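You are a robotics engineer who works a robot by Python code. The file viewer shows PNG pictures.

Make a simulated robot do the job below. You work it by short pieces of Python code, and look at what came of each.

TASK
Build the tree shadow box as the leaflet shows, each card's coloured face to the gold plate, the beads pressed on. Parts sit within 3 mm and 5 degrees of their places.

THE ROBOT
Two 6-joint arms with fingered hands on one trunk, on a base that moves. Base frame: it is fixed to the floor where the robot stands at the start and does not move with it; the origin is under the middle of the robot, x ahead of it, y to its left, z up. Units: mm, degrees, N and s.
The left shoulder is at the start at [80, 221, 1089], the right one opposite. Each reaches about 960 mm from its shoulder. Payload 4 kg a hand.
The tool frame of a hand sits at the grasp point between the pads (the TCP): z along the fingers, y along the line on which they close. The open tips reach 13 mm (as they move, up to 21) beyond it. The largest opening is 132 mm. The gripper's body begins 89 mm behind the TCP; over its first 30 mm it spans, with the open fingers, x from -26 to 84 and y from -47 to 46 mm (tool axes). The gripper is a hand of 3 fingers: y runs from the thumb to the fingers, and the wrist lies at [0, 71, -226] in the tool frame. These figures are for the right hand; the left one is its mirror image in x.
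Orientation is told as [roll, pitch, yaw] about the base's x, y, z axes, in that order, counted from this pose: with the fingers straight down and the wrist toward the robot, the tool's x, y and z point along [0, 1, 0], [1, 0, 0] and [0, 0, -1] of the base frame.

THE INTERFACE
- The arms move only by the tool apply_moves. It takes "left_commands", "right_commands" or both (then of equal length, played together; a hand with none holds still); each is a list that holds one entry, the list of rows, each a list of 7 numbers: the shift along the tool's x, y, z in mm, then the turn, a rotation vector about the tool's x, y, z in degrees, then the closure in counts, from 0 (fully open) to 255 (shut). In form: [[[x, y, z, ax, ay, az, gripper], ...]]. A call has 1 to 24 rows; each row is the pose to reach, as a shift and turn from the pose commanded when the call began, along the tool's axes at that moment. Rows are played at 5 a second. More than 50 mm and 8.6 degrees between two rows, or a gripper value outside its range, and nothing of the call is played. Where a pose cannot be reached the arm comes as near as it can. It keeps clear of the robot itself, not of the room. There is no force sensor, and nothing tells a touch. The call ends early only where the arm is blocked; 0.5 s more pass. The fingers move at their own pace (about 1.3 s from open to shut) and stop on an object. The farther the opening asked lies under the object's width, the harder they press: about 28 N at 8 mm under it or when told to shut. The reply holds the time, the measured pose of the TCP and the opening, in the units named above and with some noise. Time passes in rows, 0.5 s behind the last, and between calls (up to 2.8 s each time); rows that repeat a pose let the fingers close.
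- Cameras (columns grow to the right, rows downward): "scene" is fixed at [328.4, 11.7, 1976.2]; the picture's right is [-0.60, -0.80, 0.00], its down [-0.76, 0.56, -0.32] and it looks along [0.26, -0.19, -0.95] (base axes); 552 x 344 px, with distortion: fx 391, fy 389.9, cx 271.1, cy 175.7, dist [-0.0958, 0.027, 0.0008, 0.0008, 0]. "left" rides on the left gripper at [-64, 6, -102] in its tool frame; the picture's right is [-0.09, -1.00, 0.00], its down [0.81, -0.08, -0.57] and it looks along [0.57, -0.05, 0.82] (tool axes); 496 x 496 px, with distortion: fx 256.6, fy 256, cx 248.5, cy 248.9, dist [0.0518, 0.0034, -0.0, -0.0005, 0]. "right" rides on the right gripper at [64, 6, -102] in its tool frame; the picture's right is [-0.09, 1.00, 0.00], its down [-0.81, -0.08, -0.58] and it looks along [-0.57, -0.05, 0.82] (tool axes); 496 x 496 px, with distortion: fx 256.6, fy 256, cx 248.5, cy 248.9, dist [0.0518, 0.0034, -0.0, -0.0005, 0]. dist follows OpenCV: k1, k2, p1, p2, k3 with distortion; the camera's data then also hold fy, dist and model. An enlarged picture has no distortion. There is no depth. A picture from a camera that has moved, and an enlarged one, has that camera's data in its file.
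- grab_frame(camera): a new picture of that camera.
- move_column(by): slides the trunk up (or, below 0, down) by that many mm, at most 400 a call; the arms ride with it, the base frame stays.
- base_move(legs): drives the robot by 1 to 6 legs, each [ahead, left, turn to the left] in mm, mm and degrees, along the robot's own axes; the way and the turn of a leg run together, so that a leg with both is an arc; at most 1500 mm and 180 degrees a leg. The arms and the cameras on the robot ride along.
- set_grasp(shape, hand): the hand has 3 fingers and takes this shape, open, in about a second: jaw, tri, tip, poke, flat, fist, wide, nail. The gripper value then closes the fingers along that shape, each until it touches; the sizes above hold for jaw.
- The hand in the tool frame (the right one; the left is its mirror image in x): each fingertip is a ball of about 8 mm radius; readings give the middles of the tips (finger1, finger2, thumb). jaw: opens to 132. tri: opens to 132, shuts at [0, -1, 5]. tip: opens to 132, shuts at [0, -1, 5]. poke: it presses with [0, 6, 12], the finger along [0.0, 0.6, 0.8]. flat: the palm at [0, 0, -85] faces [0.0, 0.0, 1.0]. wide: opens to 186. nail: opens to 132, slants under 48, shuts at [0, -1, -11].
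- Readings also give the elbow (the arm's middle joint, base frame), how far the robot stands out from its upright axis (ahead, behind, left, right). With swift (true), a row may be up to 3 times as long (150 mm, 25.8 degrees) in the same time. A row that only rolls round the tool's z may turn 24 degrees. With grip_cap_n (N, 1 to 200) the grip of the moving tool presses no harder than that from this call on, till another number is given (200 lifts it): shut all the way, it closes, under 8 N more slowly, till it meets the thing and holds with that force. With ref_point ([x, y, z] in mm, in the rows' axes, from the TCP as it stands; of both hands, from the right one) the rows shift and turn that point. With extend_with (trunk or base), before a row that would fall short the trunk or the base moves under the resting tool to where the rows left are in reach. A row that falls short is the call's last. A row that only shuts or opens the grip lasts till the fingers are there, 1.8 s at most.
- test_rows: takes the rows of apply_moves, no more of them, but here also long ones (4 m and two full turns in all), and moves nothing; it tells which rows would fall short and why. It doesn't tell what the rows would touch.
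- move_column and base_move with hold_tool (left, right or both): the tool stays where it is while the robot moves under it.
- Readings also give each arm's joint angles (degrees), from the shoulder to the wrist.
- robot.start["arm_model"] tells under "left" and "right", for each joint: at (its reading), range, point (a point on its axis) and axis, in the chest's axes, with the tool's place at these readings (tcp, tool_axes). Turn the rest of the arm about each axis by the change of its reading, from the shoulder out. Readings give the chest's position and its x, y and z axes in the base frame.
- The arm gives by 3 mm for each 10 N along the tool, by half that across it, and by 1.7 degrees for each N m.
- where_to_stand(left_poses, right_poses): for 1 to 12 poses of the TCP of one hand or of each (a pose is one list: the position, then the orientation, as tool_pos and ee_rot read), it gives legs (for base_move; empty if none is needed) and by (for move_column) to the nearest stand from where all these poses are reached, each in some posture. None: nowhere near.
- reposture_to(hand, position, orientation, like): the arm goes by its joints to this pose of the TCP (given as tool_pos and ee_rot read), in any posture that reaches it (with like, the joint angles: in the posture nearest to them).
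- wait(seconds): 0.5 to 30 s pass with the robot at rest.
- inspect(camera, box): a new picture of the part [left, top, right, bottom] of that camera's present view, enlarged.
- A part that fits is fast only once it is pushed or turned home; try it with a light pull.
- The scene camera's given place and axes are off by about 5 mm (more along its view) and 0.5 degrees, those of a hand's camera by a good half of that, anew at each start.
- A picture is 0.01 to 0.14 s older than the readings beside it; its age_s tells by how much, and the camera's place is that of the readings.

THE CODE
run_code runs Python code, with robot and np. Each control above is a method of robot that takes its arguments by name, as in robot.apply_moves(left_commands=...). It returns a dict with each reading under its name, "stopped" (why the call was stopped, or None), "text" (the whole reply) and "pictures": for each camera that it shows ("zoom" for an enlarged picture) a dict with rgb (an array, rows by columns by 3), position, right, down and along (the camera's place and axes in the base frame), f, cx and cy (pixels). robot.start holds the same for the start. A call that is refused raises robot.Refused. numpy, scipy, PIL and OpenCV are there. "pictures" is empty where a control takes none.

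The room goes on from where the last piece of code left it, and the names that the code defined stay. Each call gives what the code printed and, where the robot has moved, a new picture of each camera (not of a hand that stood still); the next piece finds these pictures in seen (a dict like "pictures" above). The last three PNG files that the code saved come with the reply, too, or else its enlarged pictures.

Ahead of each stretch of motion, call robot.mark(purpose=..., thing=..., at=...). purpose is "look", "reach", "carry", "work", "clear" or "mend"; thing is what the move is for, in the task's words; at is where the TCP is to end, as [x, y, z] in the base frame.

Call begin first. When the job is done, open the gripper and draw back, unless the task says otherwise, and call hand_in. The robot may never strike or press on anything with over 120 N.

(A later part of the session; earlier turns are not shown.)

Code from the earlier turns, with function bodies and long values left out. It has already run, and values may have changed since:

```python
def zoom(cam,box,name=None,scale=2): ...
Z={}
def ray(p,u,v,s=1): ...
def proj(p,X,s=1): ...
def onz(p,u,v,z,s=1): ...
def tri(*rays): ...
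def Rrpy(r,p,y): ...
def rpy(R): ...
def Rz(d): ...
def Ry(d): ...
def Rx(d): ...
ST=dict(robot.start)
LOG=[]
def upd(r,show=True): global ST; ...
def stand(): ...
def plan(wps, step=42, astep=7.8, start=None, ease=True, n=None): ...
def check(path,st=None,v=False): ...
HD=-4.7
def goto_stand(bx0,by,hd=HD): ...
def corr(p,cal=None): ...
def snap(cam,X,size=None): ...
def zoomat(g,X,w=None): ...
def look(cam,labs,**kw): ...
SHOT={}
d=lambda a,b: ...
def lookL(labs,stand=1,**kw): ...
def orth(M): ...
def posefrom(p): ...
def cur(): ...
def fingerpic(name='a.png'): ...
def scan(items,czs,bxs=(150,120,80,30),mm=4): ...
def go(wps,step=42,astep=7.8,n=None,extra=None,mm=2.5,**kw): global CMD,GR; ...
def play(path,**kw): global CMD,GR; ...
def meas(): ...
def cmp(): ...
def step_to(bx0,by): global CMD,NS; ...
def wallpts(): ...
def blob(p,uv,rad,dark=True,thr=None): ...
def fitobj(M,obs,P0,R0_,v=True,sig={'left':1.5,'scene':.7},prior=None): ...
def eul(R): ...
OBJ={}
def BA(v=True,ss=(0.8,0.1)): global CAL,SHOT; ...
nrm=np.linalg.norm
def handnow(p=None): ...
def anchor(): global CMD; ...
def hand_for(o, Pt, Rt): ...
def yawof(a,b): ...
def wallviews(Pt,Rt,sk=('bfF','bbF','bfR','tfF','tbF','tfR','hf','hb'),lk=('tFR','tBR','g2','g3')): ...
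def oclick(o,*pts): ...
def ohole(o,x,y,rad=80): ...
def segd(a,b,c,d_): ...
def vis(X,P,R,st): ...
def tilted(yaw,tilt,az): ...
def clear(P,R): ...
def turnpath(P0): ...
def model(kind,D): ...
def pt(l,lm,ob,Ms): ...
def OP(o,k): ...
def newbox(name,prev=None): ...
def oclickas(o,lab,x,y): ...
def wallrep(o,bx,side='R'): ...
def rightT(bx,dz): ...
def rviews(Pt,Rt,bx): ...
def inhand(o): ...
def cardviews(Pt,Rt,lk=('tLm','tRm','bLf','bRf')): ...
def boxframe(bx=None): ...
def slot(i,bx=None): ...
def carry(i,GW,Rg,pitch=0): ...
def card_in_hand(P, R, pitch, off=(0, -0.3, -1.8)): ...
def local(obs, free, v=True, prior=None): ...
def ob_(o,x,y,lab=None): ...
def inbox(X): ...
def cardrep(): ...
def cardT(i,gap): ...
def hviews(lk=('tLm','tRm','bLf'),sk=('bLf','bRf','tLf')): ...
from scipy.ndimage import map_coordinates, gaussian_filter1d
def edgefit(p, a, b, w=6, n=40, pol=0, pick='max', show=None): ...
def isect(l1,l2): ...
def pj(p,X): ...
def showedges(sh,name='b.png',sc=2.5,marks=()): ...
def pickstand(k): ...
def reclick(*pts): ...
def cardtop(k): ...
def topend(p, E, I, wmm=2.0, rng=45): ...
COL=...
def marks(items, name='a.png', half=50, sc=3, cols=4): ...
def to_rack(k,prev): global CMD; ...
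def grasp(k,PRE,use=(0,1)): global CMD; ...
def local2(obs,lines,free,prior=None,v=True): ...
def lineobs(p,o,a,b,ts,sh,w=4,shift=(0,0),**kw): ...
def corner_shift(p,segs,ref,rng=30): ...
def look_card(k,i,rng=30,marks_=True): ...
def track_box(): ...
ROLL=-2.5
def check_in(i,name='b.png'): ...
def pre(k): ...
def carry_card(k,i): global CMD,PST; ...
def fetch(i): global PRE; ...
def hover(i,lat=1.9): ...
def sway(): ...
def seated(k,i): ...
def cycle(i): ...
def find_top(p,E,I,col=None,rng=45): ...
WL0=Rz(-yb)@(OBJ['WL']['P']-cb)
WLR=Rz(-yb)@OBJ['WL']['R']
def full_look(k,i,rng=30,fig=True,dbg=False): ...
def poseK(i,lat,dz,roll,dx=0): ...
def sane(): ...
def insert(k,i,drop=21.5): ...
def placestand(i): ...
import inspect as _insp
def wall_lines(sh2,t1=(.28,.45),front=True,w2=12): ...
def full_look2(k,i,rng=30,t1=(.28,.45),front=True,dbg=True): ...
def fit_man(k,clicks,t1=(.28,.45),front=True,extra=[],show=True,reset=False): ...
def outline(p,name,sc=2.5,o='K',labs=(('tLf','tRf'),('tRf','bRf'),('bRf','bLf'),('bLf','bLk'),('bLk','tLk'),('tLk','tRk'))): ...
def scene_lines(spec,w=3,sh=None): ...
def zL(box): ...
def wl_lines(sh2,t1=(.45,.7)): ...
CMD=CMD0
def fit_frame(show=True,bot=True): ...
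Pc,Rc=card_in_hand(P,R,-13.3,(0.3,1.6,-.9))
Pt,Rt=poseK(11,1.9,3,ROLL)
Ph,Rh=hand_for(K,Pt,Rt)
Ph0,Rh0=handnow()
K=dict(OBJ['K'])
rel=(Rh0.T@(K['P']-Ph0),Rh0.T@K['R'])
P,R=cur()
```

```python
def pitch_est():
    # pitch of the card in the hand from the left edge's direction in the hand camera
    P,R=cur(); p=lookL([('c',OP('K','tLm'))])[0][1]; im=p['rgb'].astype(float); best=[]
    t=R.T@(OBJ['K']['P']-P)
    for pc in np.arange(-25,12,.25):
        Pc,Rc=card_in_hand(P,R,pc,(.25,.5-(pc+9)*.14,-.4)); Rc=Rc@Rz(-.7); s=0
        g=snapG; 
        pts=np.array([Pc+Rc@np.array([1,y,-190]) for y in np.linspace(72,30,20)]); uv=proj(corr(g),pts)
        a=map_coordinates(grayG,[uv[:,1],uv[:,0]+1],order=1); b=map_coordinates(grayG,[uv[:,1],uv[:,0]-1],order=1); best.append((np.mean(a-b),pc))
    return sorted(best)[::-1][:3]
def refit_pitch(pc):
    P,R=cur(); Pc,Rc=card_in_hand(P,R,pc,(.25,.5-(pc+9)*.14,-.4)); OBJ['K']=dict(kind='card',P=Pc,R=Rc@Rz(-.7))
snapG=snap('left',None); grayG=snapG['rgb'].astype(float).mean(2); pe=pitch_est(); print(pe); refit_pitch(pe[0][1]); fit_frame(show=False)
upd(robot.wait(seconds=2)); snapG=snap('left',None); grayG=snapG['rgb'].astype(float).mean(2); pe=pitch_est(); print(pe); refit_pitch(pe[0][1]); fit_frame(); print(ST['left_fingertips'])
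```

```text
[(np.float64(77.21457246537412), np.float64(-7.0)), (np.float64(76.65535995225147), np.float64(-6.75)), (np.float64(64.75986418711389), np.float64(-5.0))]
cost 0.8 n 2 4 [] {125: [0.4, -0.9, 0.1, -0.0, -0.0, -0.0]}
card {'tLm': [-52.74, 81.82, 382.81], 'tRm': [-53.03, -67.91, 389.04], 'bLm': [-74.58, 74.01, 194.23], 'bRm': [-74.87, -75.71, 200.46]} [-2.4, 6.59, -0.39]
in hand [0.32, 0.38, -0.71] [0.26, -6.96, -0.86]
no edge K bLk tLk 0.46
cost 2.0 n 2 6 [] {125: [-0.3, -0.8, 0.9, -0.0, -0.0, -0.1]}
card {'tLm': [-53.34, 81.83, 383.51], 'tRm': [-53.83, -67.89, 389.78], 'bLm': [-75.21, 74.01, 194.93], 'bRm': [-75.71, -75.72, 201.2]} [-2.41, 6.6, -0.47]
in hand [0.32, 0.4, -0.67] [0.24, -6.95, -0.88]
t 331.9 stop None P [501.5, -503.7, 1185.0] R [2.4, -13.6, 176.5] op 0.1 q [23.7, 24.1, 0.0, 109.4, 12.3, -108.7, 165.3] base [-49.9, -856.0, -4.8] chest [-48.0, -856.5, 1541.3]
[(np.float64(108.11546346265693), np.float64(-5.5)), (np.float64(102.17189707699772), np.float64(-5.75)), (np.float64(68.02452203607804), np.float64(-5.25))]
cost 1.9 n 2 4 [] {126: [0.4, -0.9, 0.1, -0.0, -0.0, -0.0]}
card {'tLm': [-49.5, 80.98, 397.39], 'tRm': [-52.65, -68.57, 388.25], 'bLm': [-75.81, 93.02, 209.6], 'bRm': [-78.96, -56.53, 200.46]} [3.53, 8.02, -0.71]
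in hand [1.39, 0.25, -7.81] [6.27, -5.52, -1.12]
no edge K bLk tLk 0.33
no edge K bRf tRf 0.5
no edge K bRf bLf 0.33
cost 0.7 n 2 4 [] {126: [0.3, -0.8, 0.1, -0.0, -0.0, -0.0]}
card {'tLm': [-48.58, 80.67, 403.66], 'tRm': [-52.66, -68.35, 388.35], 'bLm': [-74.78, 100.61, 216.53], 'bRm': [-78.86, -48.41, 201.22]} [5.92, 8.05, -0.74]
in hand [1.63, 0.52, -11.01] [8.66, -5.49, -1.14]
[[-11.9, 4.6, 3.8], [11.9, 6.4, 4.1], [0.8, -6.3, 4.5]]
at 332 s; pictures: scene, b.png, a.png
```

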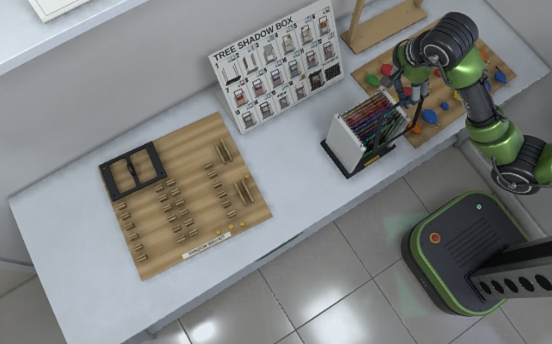

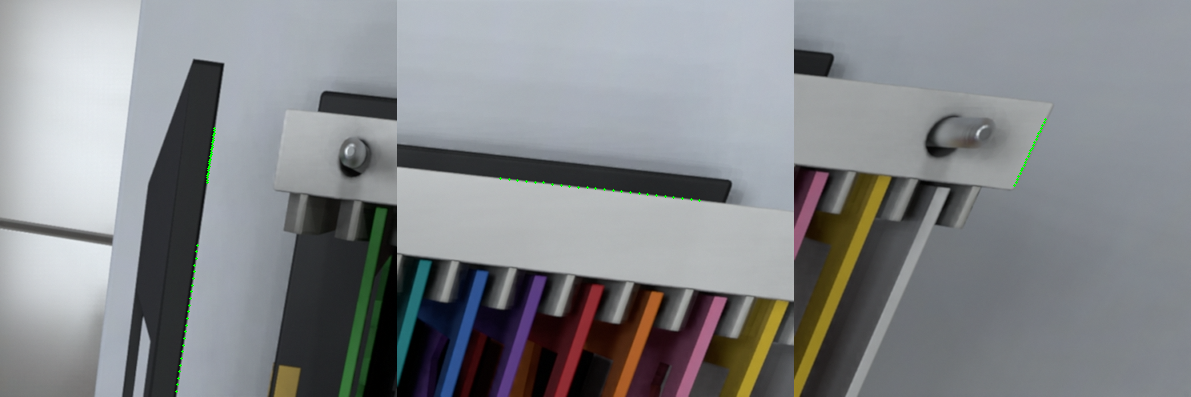

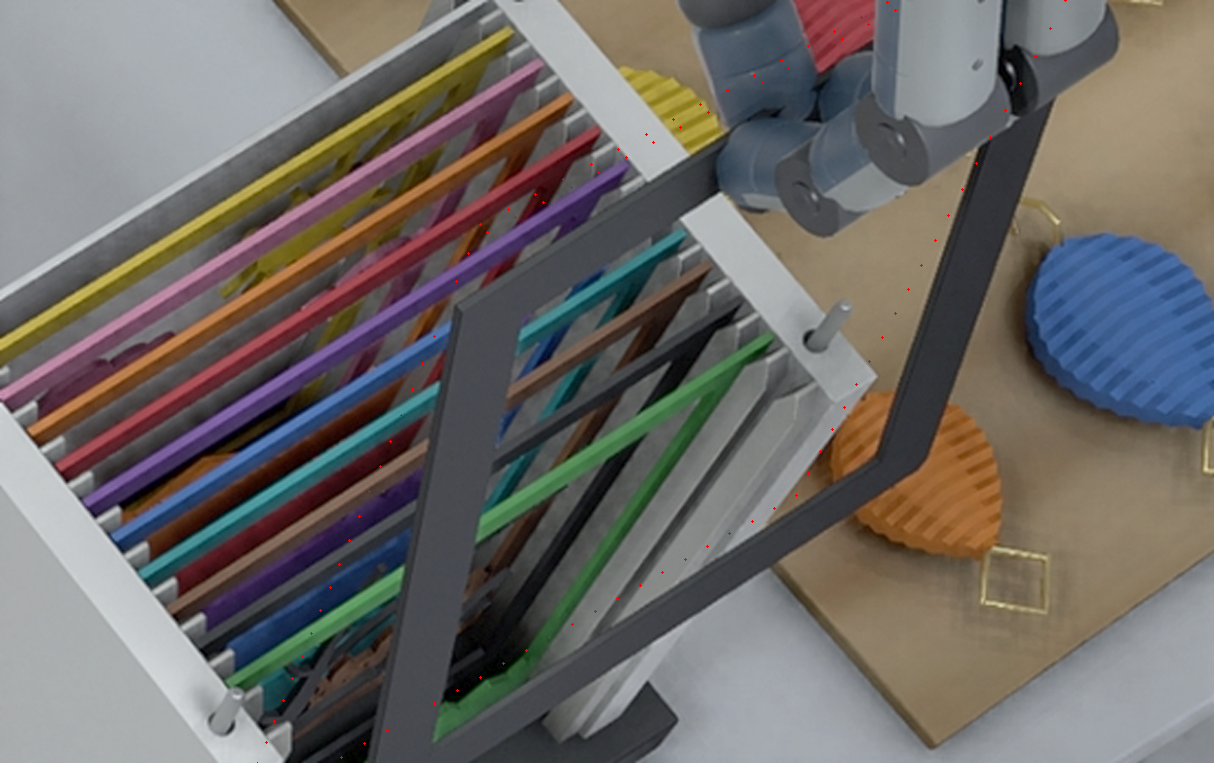

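```python
def pitch_scene(lo=-12,hi=14):
    # pitch from the card's right edge and foot in the scene picture
    g=snap('scene',None); P,R=cur(); Pc,Rc=card_in_hand(P,R,(lo+hi)/2,(.25,0,-.6)); p=zoomat(g,Pc+Rc@np.array([0,-50,-150])); gr=p['rgb'].astype(float).max(2); out=[]
    for pc in np.arange(lo,hi,.1):
        Pc,Rc=card_in_hand(P,R,pc,(.25,.5-(pc+9)*.14,-.6)); Rc=Rc@Rz(-.8); s=0
        for pts,off in ((np.array([Pc+Rc@np.array([-1,-75,z]) for z in np.linspace(-185,-110,25)]),np.array([2.2,1.])),(np.array([Pc+Rc@np.array([-1,y,-190]) for y in np.linspace(-70,0,25)]),np.array([1.3,2.]))):
            uv=np.array([pj(p,X) for X in pts]); a=map_coordinates(gr,(uv+off).T[::-1],order=1); b=map_coordinates(gr,(uv-off).T[::-1],order=1); s+=np.mean(np.clip(a-b,-20,60)*(b<95))
        out.append((round(s,1),round(pc,1)))
    return sorted(out)[::-1][:3]
def fit_frame2(pc,show=True):
    SHOT.pop(('left',len(LOG)),None); refit_pitch(pc)
    cb,yb=boxframe(); OBJ['WL']=dict(kind='wall',P=cb+Rz(yb)@WL0,R=Rz(yb)@WLR); obs=[]; sh2=[]
    for lab in('tLm','tRm'):
        E=OP('K',lab); p=lookL([(lab,E)])[0][1]; uv=find_top(p,E,OBJ['K']['P'],COL['frame'],rng=60); obs.append((('K',lab),p,uv))
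    Lw=wl_lines(sh2)
    Ls,sh=scene_lines([('bRf','tRf',(.04,.4),{}),('bRf','bLf',(.04,.3),{}),('bLk','tLk',(.3,.9),{})],w=6)
    local2(obs,Lw+Ls,['K','WL'],prior={'WL':[.3,.3,.1,.02,.02,.1]}); cardrep()
    if show:
        marks([(o[0][1],o[1],OP(*o[0]),o[2]) for o in obs],'b.png',half=60,sc=2,cols=2); g=snap('scene',None); p=zoomat(g,OBJ['K']['P']-OBJ['K']['R'][:,2]*130); outline(p,'a.png',2.2)
ps=pitch_scene(); print(ps); fit_frame2(ps[0][1])
```

```text
[(np.float64(116.1), np.float64(-2.5)), (np.float64(115.9), np.float64(-2.6)), (np.float64(115.8), np.float64(-2.7))]
no edge K bLk tLk 0.54
cost 1.0 n 2 4 [] {126: [0.0, -0.9, 0.5, -0.0, -0.0, -0.0]}
card {'tLm': [-52.0, 81.74, 383.06], 'tRm': [-52.88, -67.99, 389.11], 'bLm': [-88.09, 74.42, 196.66], 'bRm': [-88.96, -75.31, 202.71]} [-2.36, 10.93, -0.78]
in hand [0.32, -0.39, -0.64] [0.37, -2.6, -1.04]
at 332 s; pictures: b.png, a.png
```

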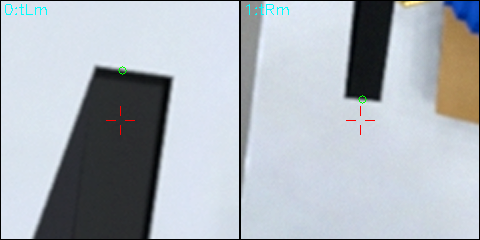

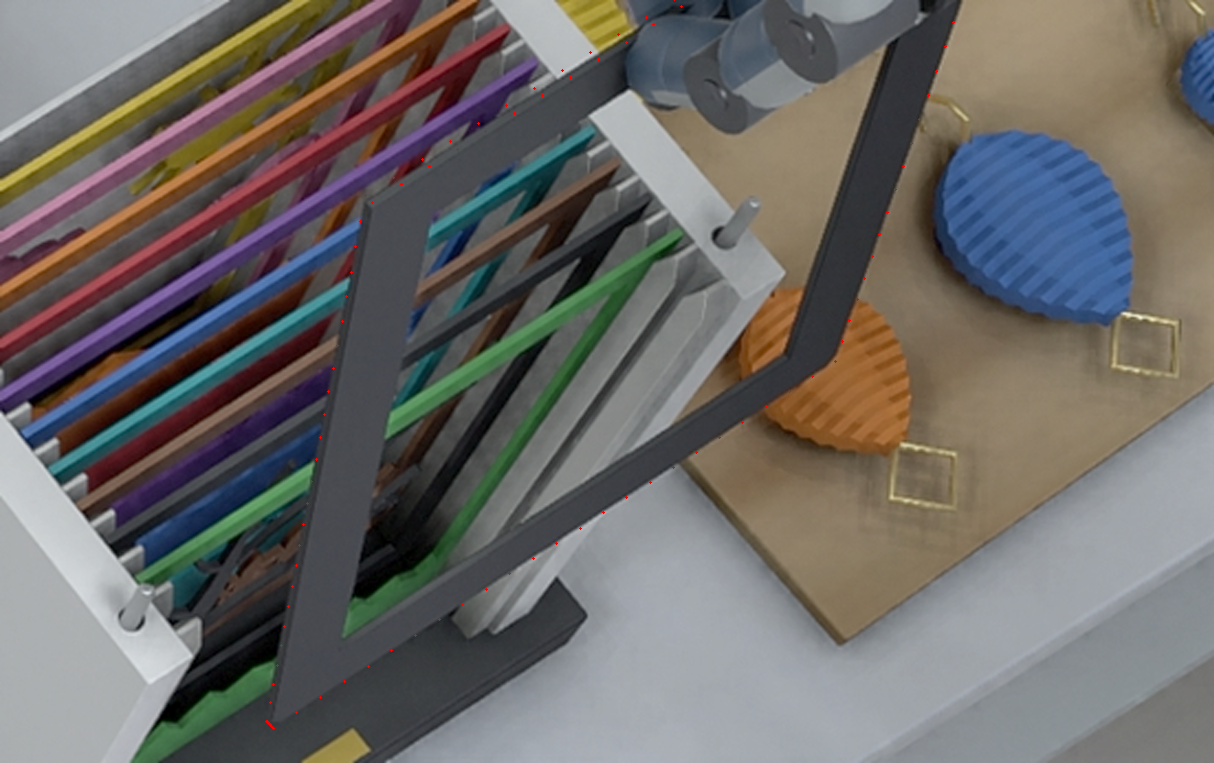

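```python
def drifted(K,dp):
    piv=K['P']-K['R'][:,2]*10.5; D=K['R']@Ry(dp)@K['R'].T
    return dict(kind='card',P=piv+D@(K['P']-piv),R=D@K['R'])
robot.mark(purpose='carry',thing='frame card',at=[501,-503,1184])
anchor(); K=dict(OBJ['K']); t_a=ST['t'] if 't' in ST else None
Ph,Rh=hand_for(drifted(K,3.9),*poseK(11,1.9,3,ROLL)); print(Ph,rpy(Rh))
path=plan([(Ph,Rh,255)],start=tuple(CMD),n=4); print(check(path))
for j,(P_,R_,g_) in enumerate(path):
    Kd=drifted(K,2.2*(.2*(j+1)+.4)); D=R_@CMD[1].T; print(inbox(P_+D@(Kd['P']+Kd['R']@np.array([0,75,-190])-CMD[0])),inbox(P_+D@(Kd['P']+Kd['R']@np.array([0,-75,-190])-CMD[0])))
play(path); cmp(); track_box(); ps=pitch_scene(-6,8); print(ps); fit_frame2(ps[0][1])
```

```text
[ 499.2 -502.9 1184.4] [  2.9   1.2 177.6]
6.7
[-84.31, 74.32, 195.95] [-85.02, -75.56, 202.08]
[-69.85, 73.93, 194.14] [-70.25, -75.94, 200.42]
[-55.27, 73.63, 193.63] [-55.37, -76.23, 200.1]
[-51.05, 73.54, 193.74] [-51.05, -76.31, 200.29]
t 333.2 stop None P [499.6, -504.0, 1186.8] R [2.8, 1.5, 177.5] op 0.1 q [27.1, 15.9, 0.0, 120.1, 18.4, -97.4, 165.0] base [-49.9, -856.0, -4.8] chest [-48.1, -856.5, 1541.3]
cmd [ 499.2 -502.9 1184.4] [2.89, 1.25, 177.6] cam [ 498.9 -504.7 1183.5] [2.95, 1.47, 177.62] read [499.6, -504.0, 1186.8] [2.8, 1.5, 177.5]
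box moved [0.0, 0.0, 0.0] total [11.3, -1.5, 0.0] -3.48
[(np.float64(69.5), np.float64(-1.8)), (np.float64(68.4), np.float64(-1.9)), (np.float64(62.5), np.float64(-1.7))]
no edge K bRf tRf 0.33
cost 10.6 n 2 4 [(('K', 'bRf', 'bLf'), 's', [-1.8, 2.2])] {127: [0.5, 0.6, 0.3, 0.0, -0.0, 0.1]}
card {'tLm': [-54.96, 80.67, 383.94], 'tRm': [-55.13, -69.09, 389.23], 'bLm': [-44.09, 73.96, 194.36], 'bRm': [-44.25, -75.8, 199.65]} [-2.03, -3.28, 0.05]
in hand [0.42, -0.58, -1.09] [0.86, -1.71, -1.19]
at 333 s; pictures: scene, left, b.png, a.png
```

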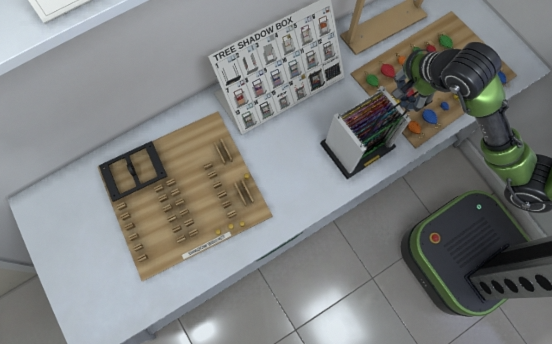

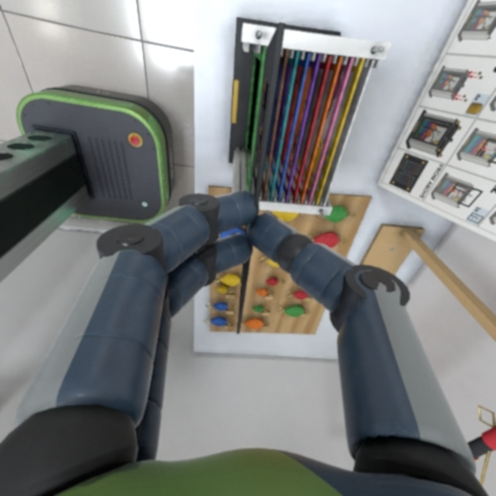

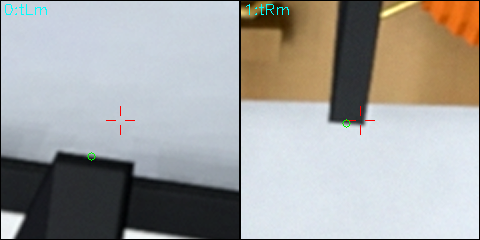

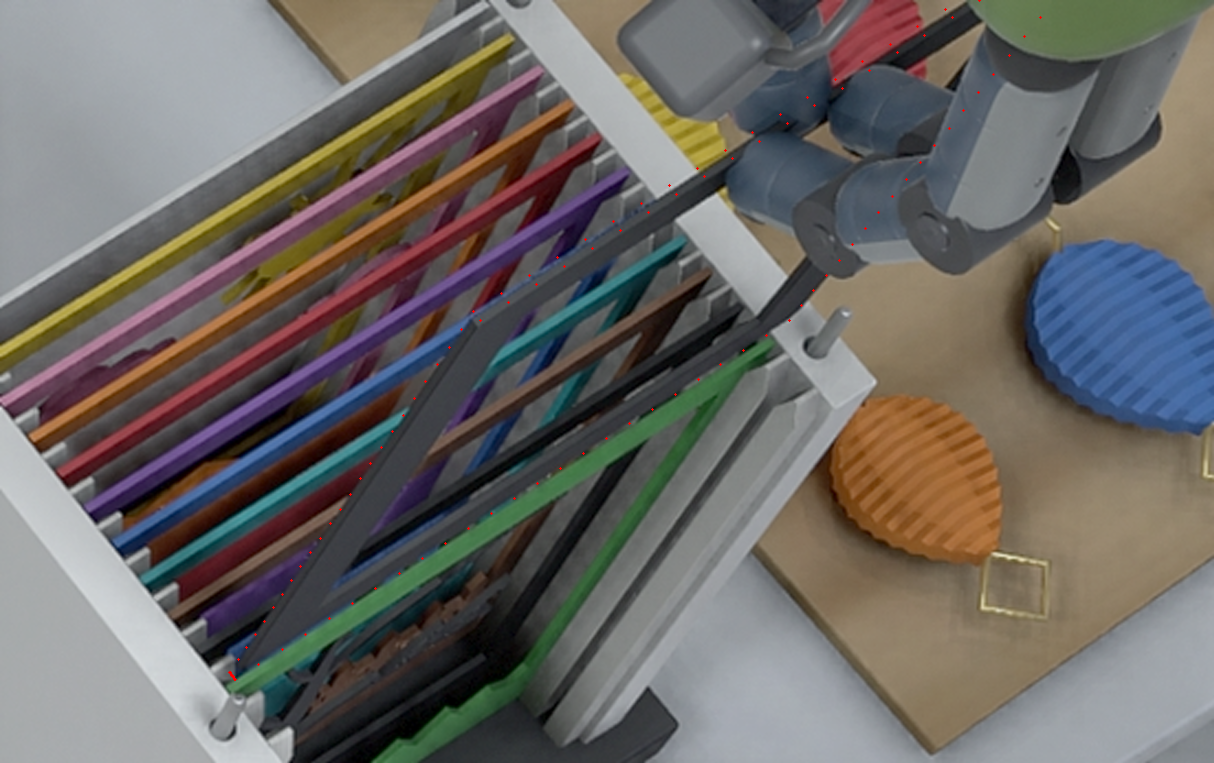

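```python
upd(robot.wait(seconds=1)); ps=pitch_scene(-6,8); print(ps); fit_frame2(ps[0][1]); print(ST['left_fingertips'])
```

```text
t 334.2 stop None P [499.5, -504.0, 1187.0] R [2.8, 1.5, 177.7] op 0.1 q [27.0, 15.9, 0.0, 120.1, 18.3, -97.4, 165.1] base [-49.9, -856.0, -4.8] chest [-48.3, -856.5, 1541.3]
[(np.float64(70.9), np.float64(-1.9)), (np.float64(66.0), np.float64(-2.0)), (np.float64(65.3), np.float64(-1.8))]
no edge K bRf tRf 0.33
no edge K bRf bLf 0.5
cost 1.1 n 2 3 [] {128: [0.6, 0.7, 0.4, 0.0, -0.1, 0.0]}
card {'tLm': [-55.26, 80.71, 385.63], 'tRm': [-55.26, -69.11, 389.24], 'bLm': [-44.81, 76.14, 195.97], 'bRm': [-44.8, -73.68, 199.58]} [-1.38, -3.15, 0.08]
in hand [0.55, -0.49, -1.73] [1.43, -1.56, -1.18]
[[-11.9, 4.6, 3.8], [11.9, 6.4, 4.1], [0.8, -6.3, 4.5]]
at 334 s; pictures: scene, b.png, a.png
```

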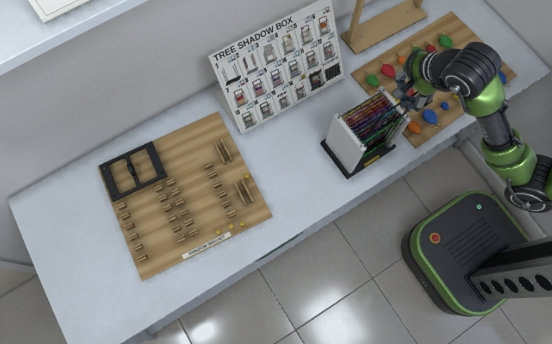

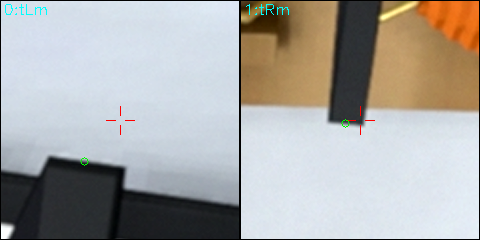

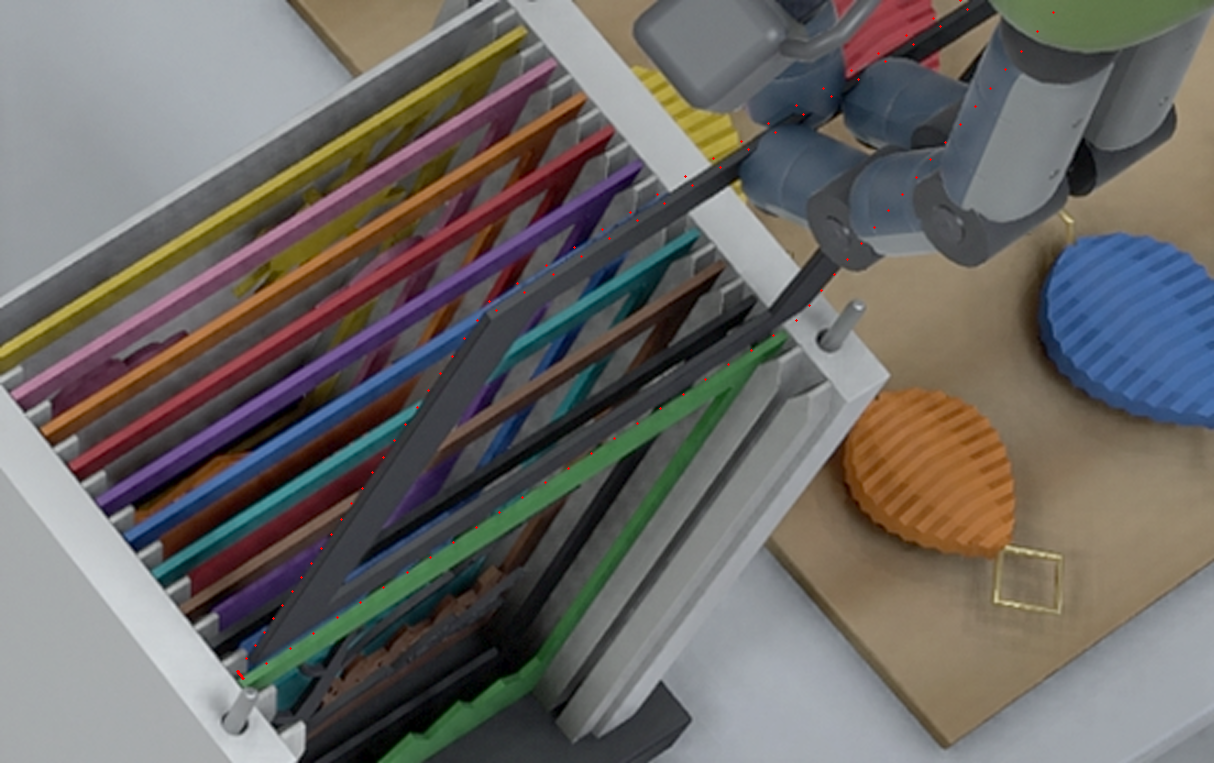

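```python
Ph,Rh=handnow(); Pc,Rc=card_in_hand(Ph,Rh,-1.85,(.35,-.53,-.7)); OBJ['K']=dict(kind='card',P=Pc,R=Rc@Rz(-1.15)@Rx(.35)); cardrep()
anchor(); K=dict(OBJ['K']); rel=(CMD[1].T@(K['P']-CMD[0]),CMD[1].T@K['R'])
Ph,Rh=hand_for(K,*poseK(11,1.9,3,ROLL)); go([(Ph,Rh,255)],step=12,astep=1.6,mm=1.5); cmp(); track_box()
ps=pitch_scene(-6,4); print(ps); fit_frame2(ps[0][1])
it=lookL([('bLf',OP('K','bLf'))])+look('scene',[('bLf',OP('K','bLf')),('bRf',OP('K','bRf'))]); marks([(l,p,X,pj(p,X)) for l,p,X in it],'c.png',half=80,sc=3,cols=3)
```

```text
card {'tLm': [-55.17, 80.81, 383.22], 'tRm': [-55.22, -68.92, 389.56], 'bLm': [-43.76, 72.79, 193.73], 'bRm': [-43.81, -76.94, 200.06]} [-2.43, -3.44, 0.13]
in hand [0.35, -0.53, -0.7] [0.39, -1.85, -1.15]
t 335.5 stop None P [499.3, -502.6, 1185.6] R [2.7, -2.1, 177.6] op 0.1 q [26.4, 17.9, 0.0, 117.9, 16.9, -100.4, 165.3] base [-49.9, -856.0, -4.8] chest [-48.3, -856.5, 1541.3]
cmd [ 499.7 -503.  1184.4] [2.85, -1.9, 177.58] cam [ 499.1 -501.9 1184.1] [2.87, -2.13, 177.59] read [499.3, -502.6, 1185.6] [2.7, -2.1, 177.6]
box moved [0.0, 0.0, 0.0] total [11.3, -1.5, 0.0] -3.48
[(np.float64(67.6), np.float64(-2.0)), (np.float64(67.0), np.float64(-2.1)), (np.float64(66.7), np.float64(-2.2))]
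no edge K bLk tLk 0.33
cost 0.6 n 2 4 [] {129: [0.4, -0.1, 0.4, 0.0, -0.1, 0.0]}
card {'tLm': [-54.92, 82.79, 383.08], 'tRm': [-55.12, -66.9, 389.99], 'bLm': [-55.35, 74.03, 193.28], 'bRm': [-55.55, -75.67, 200.19]} [-2.64, 0.13, -0.08]
in hand [0.28, -0.64, -0.4] [0.26, -1.89, -1.25]
at 336 s; pictures: scene, left, b.png, a.png, c.png
```

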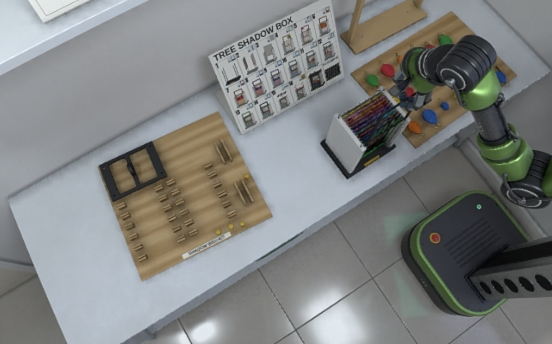

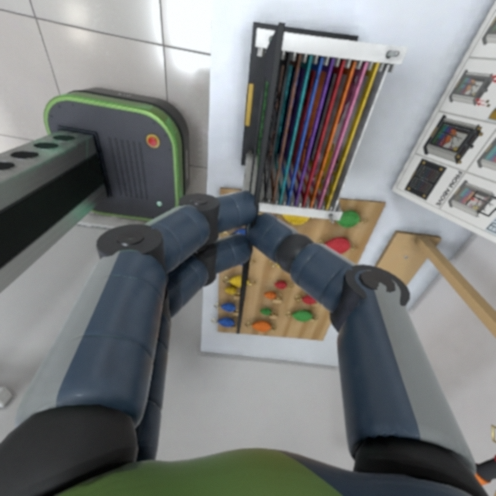

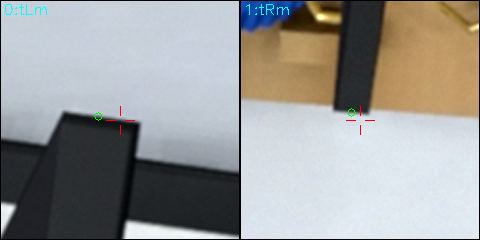

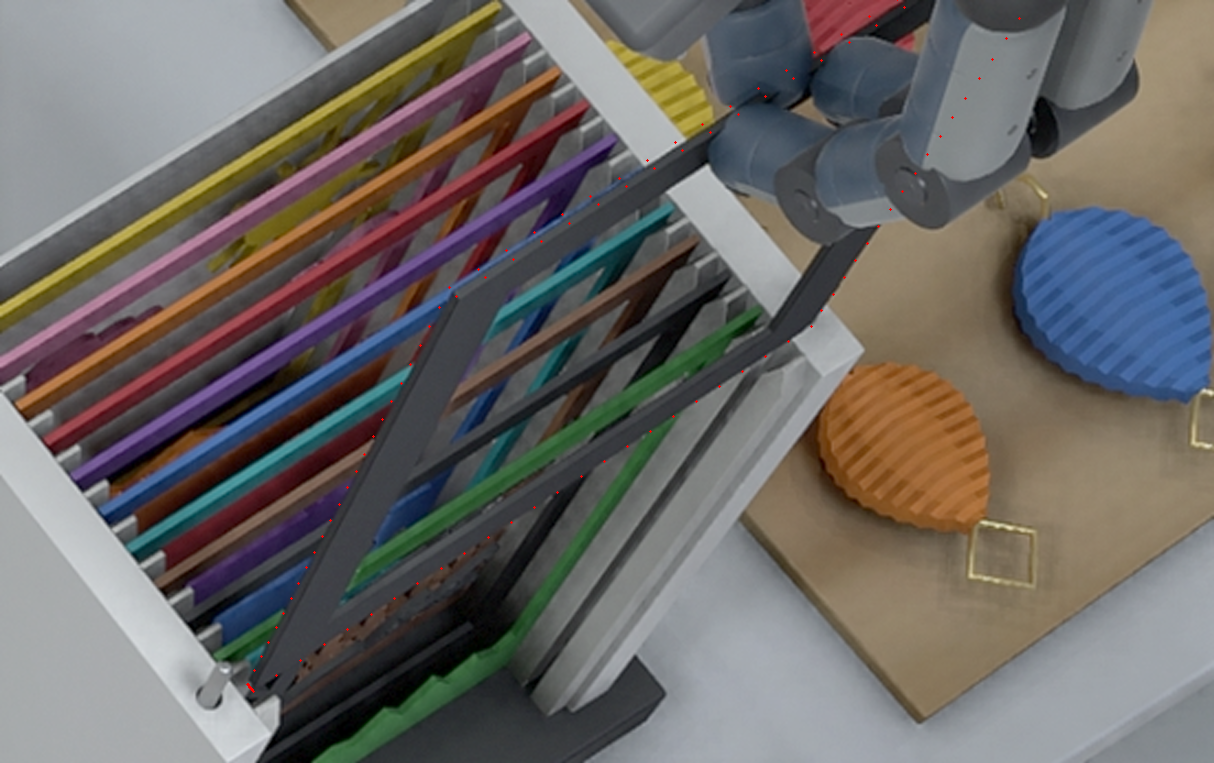

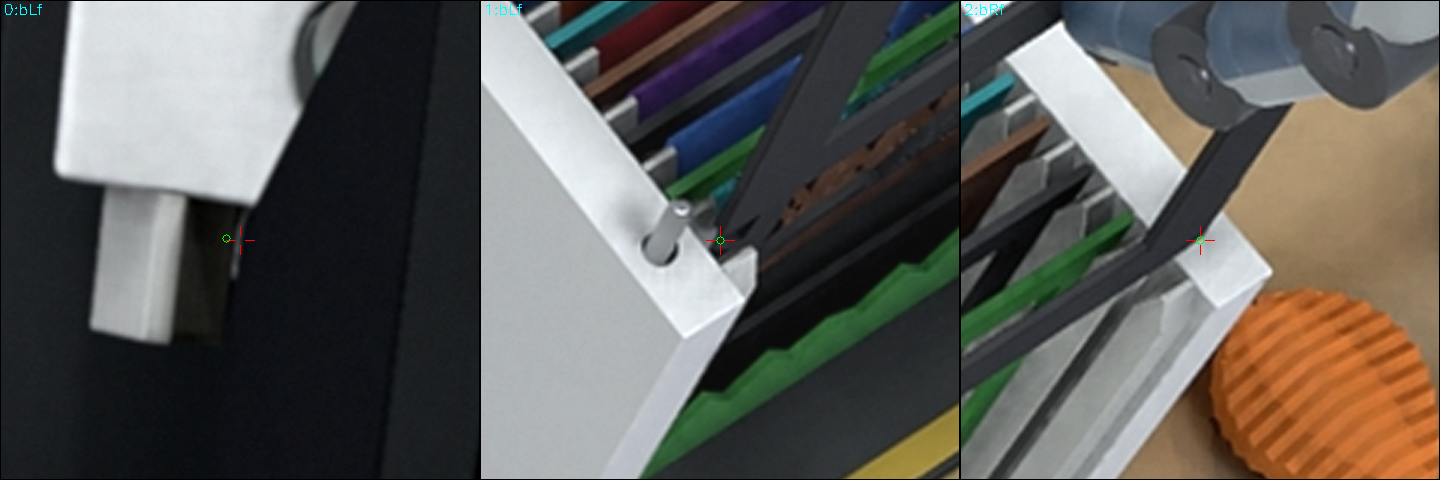

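```python
insert('frame',11); print(seated('frame',11)); track_box()
```

```text
t 339.6 stop None P [499.3, -511.1, 1009.1] R [0.4, -1.6, 177.6] op 16.1 q [24.1, 5.4, 0.0, 102.3, 14.3, -71.8, 158.3] base [-49.9, -856.0, -4.8] chest [-49.5, -855.7, 1541.0]
cmd [ 499.2 -510.1 1007.7] [0.22, -1.89, 177.76] cam [ 499.8 -510.4 1009.1] [0.4, -1.73, 177.66] read [499.3, -511.1, 1009.1] [0.4, -1.6, 177.6]
[[-12.3, 14.3, 4.5], [11.2, 15.2, 5.5], [-0.2, -16.9, 4.1]]
seated frame [[-54.35, 75.67, 190.0], [-53.92, -75.6, 190.0]] width 151.3
True
box moved [-0.01, 0.01, 0.0] total [11.3, -1.5, 0.0] -3.48
at 340 s; pictures: scene, left, b.png
```

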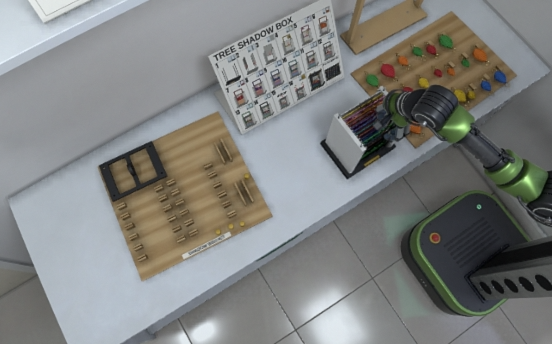

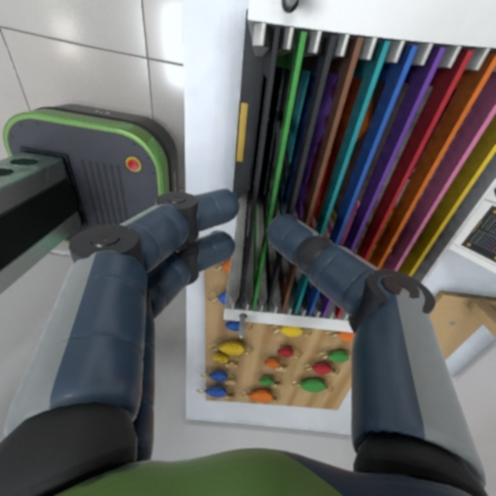

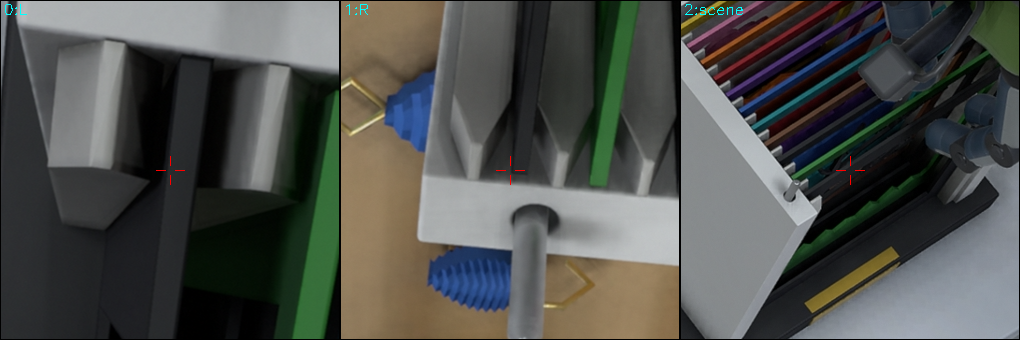

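```python
def zS(box,name=None,scale=3):
    p=zoom('scene',box,name,scale); p['cam']='scene'; p['shot']='s'; return p
Z['lidS']=zS([88,138,180,195+1],'a.png',2.8); Z['beadS']=zS([186,170,278,243],'b.png',2.5); Z['leafS']=zS([270,52,346,112],'c.png',2.6)
print({k:(Z[k]['rgb'].shape,Z[k]['f']) for k in('lidS','beadS','leafS')})
```

```text
{'lidS': ((347, 552, 3), 2254.8), 'beadS': ((347, 552, 3), 1838.7), 'leafS': ((347, 552, 3), 2196.6)}
at 340 s; pictures: a.png, b.png, c.png
```

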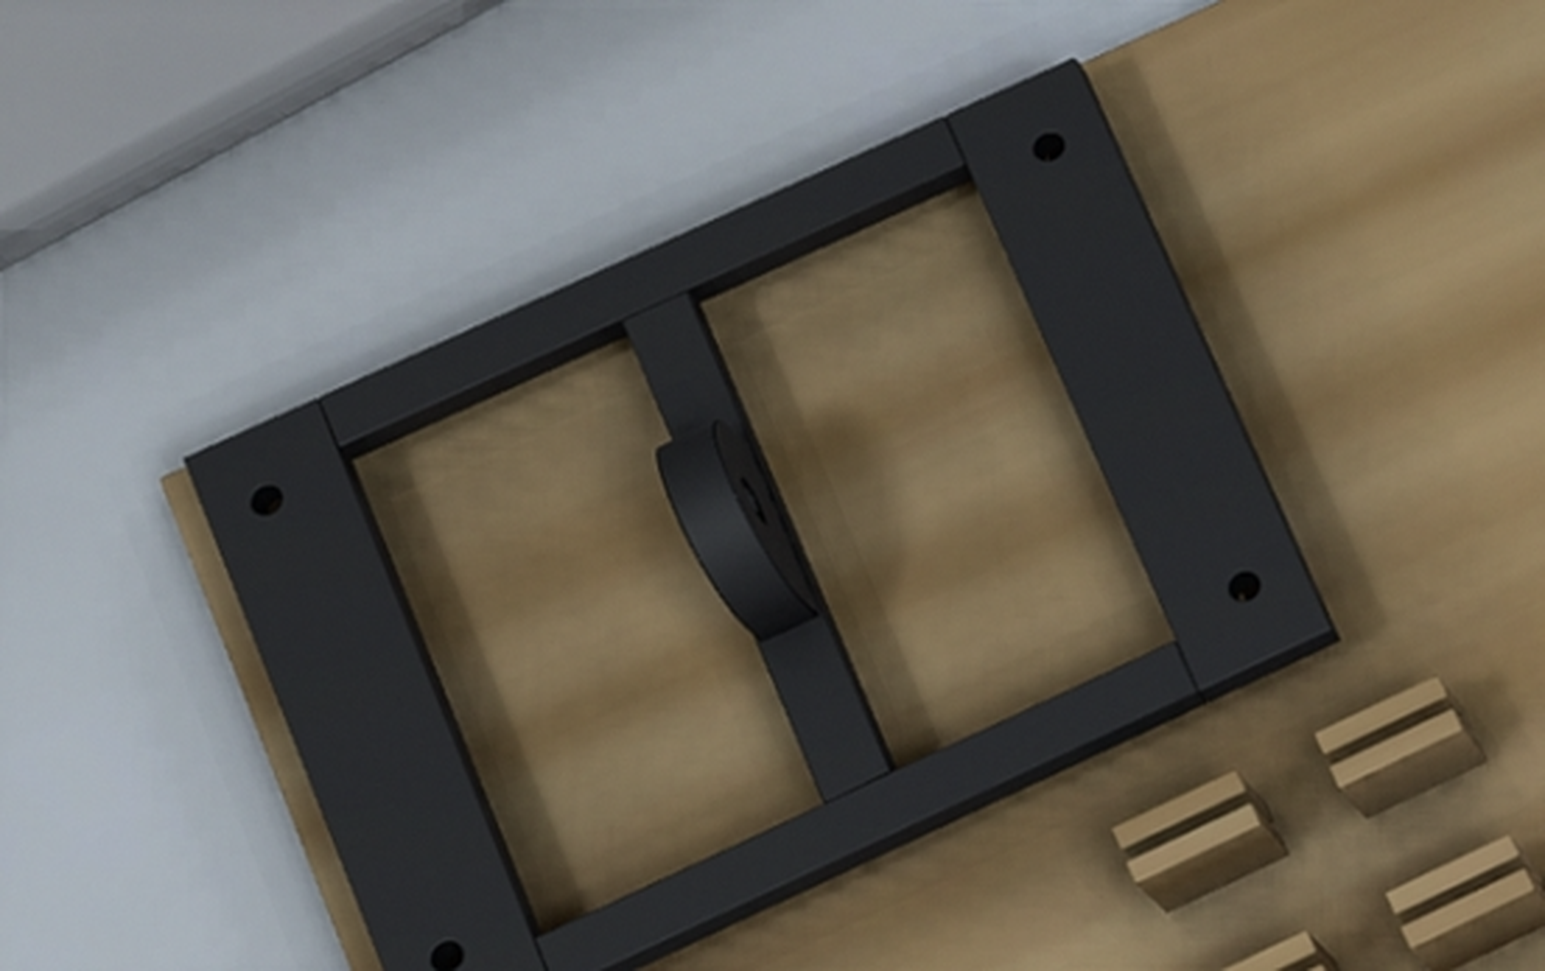

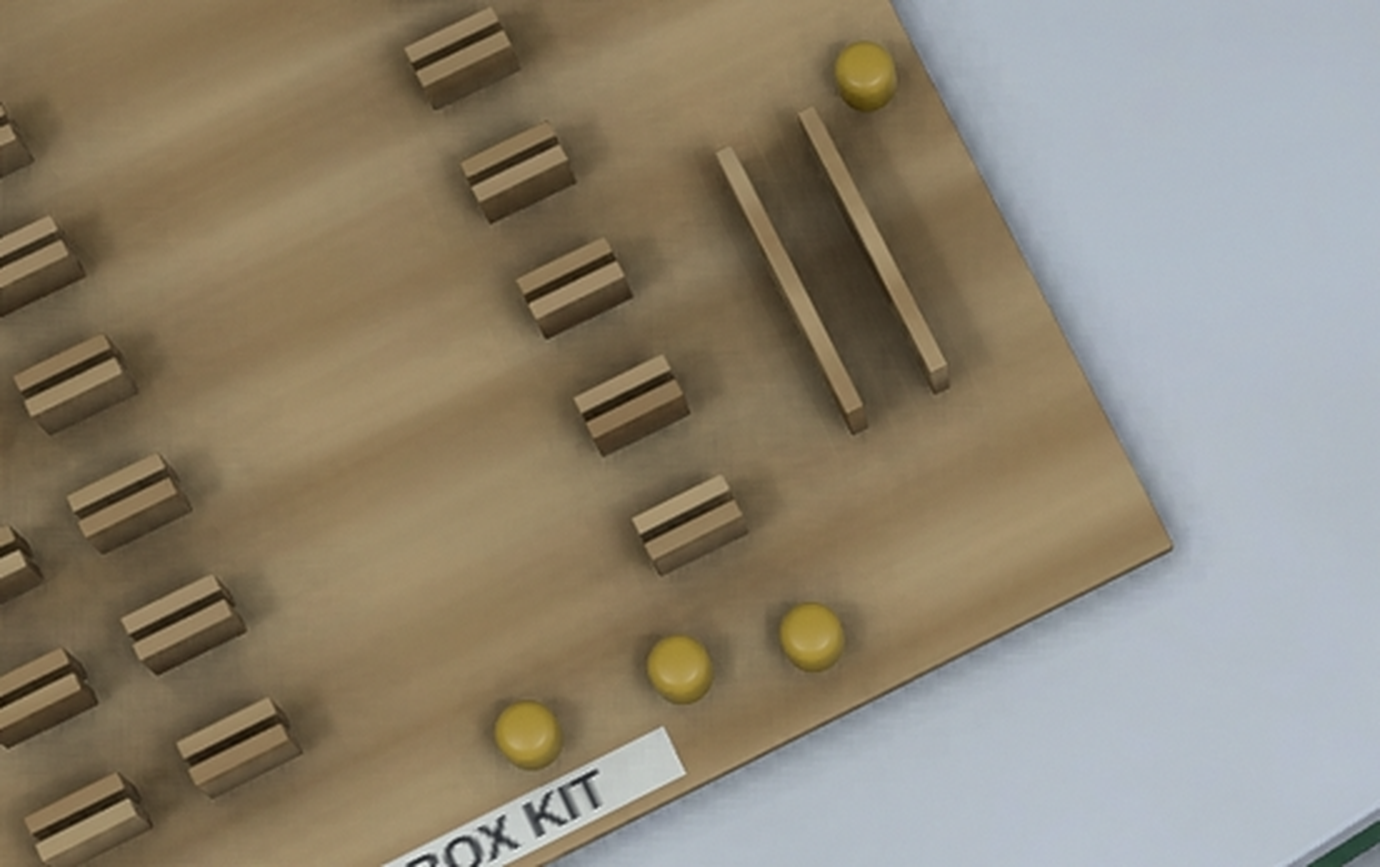

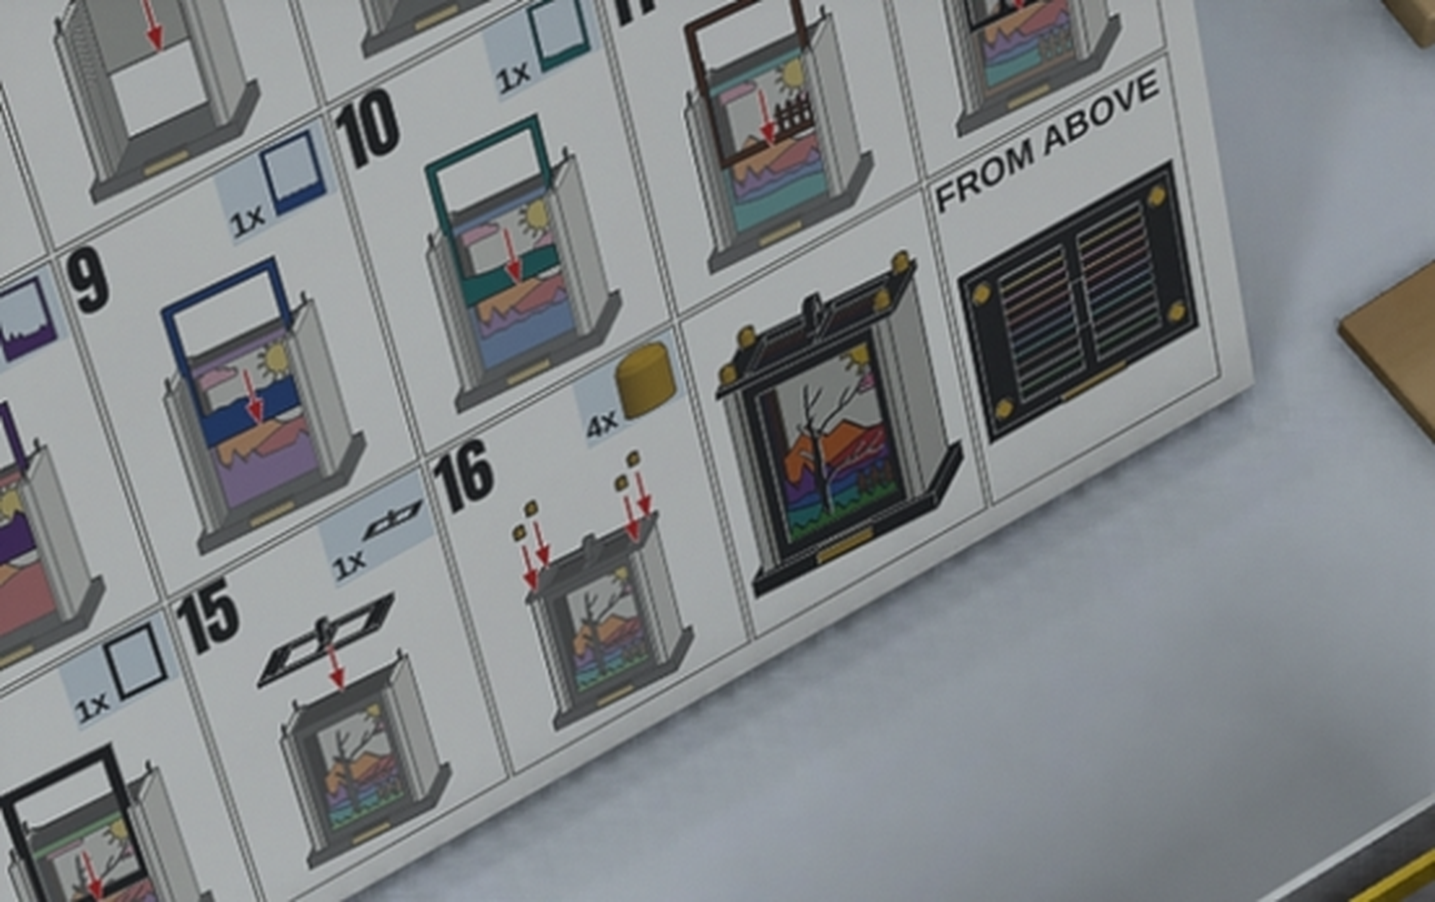

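```python
pS=corr(Z['lidS']); pL=corr(Z['lid1']); 
X,e=tri(ray(pS,1243,586,2.8),ray(pL,862-546,349,1.1)); print('hole FR',X.round(1),e)
X,e=tri(ray(pS,1333,631,2.8),ray(pL,692-546,444,1.1)); print('corner FR top',X.round(1),e)
X,e=tri(ray(pS,1339,641,2.8),ray(pL,669-546,443,1.1)); print('corner FR bottom',X.round(1),e)
for z in (785,790,795):
    H={k:onz(pS,*uv,z,2.8) for k,uv in dict(BL=(266,499),BR=(1048,146),FR=(1243,586),FL=(446,956)).items()}
    print(z,[round(nrm(H[a]-H[b]),1) for a,b in(('BL','BR'),('FL','FR'),('BL','FL'),('BR','FR'))],(sum(H.values())/4).round(1),round(yawof(H['BL']+H['BR'],H['FL']+H['FR']),2))
z=790; H={k:onz(pS,*uv,z,2.8) for k,uv in dict(BL=(266,499),BR=(1048,146),FR=(1243,586),FL=(446,956)).items()}; cl=sum(H.values())/4; yl=yawof(H['BL']+H['BR'],H['FL']+H['FR'])
inl=lambda X:(Rz(-yl)@(X-cl)).round(1)
for k,uv in dict(cBL=(186,459),cBR=(1075,59),cFR=(1333,631),iBL=(340,447),iBR=(967,165),iFR=(1175,643),barBL=(623,321),barBR=(690,290),barFL=(823,801),barFR=(888,770),ringFL=(765,641),ringFR=(816,616)).items(): print(k,inl(onz(pS,*uv,z,2.8)))
# ring: left-back top silhouette etc
for nm,uv,yy in (('ring left back',(658,452),6),('ring right back',(716,420),-6),('ring hole',(750,497),-6),('ring left mid',(690,555),6)):
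    o,dd=ray(pS,*uv,2.8); n_=Rz(yl)[:,1]; t=((cl+n_*yy-o)@n_)/(dd@n_); print(nm,inl(o+dd*t))
pB=corr(Z['beadS']); pb=corr(Z['bd1'])
for uv,uv2 in (((528,735),(279,142)),((679,669),(278,381))):
    X,e=tri(ray(pB,*uv,2.5),ray(pb,*uv2,1.1)); print('bead',X.round(1),e)
for uv in ((528,735),(679,669),(812,636),(866,75)): print(onz(pB,*uv,791,2.5).round(1))
```

```text
hole FR [853.5  54.6 802.6] [0.5, 0.5]
corner FR top [834.4  45.6 804.9] [0.09, 0.09]
corner FR bottom [832.2  45.8 804. ] [0.3, 0.3]
785 [np.float64(166.9), np.float64(166.9), np.float64(106.0), np.float64(106.0)] [928.3 128.6 785. ] -9.89
790 [np.float64(166.2), np.float64(166.2), np.float64(105.6), np.float64(105.6)] [925.7 128.1 790. ] -9.89
795 [np.float64(165.5), np.float64(165.5), np.float64(105.1), np.float64(105.1)] [923.2 127.6 795. ] -9.89
cBL [67.9 94.5  0. ]
cBR [ 68.4 -95.    0. ]
cFR [-69.4 -95.4   0. ]
iBL [56.4 66.3  0. ]
iBR [ 56.5 -67.    0. ]
iFR [-57.5 -66.7   0. ]
barBL [56.2  6.7  0. ]
barBR [56.4 -7.6  0. ]
barFL [-56.6   6.7   0. ]
barFR [-56.5  -6.9   0. ]
ringFL [-20.4   5.2   0. ]
ringFR [-20.1  -5.6   0. ]
ring left back [15.5  6.  22. ]
ring right back [17.9 -6.  19.5]
ring hole [ 0.5 -6.  17.9]
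ring left mid [-12.2   6.   31.6]
bead [591.7  17.3 792.8] [0.05, 0.05]
bead [582.3 -23.6 793.2] [0.21, 0.21]
[592.1  17.2 791. ]
[582.8 -23.8 791. ]
[569.2 -56.5 791. ]
[ 685.4 -157.4  791. ]
at 340 s; pictures: none, as the robot has not moved
```

```python
z=802; H={k:onz(pS,*uv,z,2.8) for k,uv in dict(BL=(266,499),BR=(1048,146),FR=(1243,586),FL=(446,956)).items()}; cl=sum(H.values())/4; yl=yawof(H['BL']+H['BR'],H['FL']+H['FR']); print(cl,yl)
o,dd=ray(pS,750,497,2.8); dl_=Rz(-yl)@dd; th=np.arctan2(dl_[0],-dl_[2]); print(np.degrees(th),dl_)
xs={k:inl(onz(pS,*uv,z,2.8)) for k,uv in dict(fl=(765,641),fr=(816,616),bl=(658,450),br=(716,420),c=(750,497)).items()}; print(xs)
xf=(xs['fl'][0]+xs['fr'][0])/2; xb=(xs['bl'][0]+xs['br'][0])/2; print('r',(xb-xf)/2*np.cos(th),'h',(xb+xf)/2/np.tan(th),'h hole',xs['c'][0]/np.tan(th))
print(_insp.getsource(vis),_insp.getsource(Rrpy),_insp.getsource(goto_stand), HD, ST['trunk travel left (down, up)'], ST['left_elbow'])
def Rlid(yaw,tilt,sg=1): return Rz(yaw)@Ry(-tilt)@Rrpy(0,0,90*sg)
print(Rlid(0,30).round(2))
```

```text
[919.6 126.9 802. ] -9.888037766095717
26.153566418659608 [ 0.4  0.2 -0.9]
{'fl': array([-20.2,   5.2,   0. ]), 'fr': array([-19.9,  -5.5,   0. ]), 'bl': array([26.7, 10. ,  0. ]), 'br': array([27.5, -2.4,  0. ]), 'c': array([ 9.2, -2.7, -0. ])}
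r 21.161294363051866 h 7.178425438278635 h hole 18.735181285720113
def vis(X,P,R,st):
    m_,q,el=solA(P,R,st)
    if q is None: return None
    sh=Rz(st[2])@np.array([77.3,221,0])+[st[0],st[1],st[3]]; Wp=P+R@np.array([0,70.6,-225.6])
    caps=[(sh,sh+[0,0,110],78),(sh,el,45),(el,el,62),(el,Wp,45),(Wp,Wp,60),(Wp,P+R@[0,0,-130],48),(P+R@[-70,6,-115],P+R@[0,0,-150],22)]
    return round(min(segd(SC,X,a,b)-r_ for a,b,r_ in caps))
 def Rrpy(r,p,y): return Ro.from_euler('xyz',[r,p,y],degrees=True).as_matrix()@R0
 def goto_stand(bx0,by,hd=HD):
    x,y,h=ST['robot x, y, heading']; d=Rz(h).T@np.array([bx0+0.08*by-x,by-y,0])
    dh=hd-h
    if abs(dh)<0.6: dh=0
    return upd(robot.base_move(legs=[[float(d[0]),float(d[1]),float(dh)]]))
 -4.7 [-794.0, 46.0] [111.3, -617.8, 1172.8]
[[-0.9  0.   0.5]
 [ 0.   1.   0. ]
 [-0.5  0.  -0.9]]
at 340 s; pictures: none, as the robot has not moved
```

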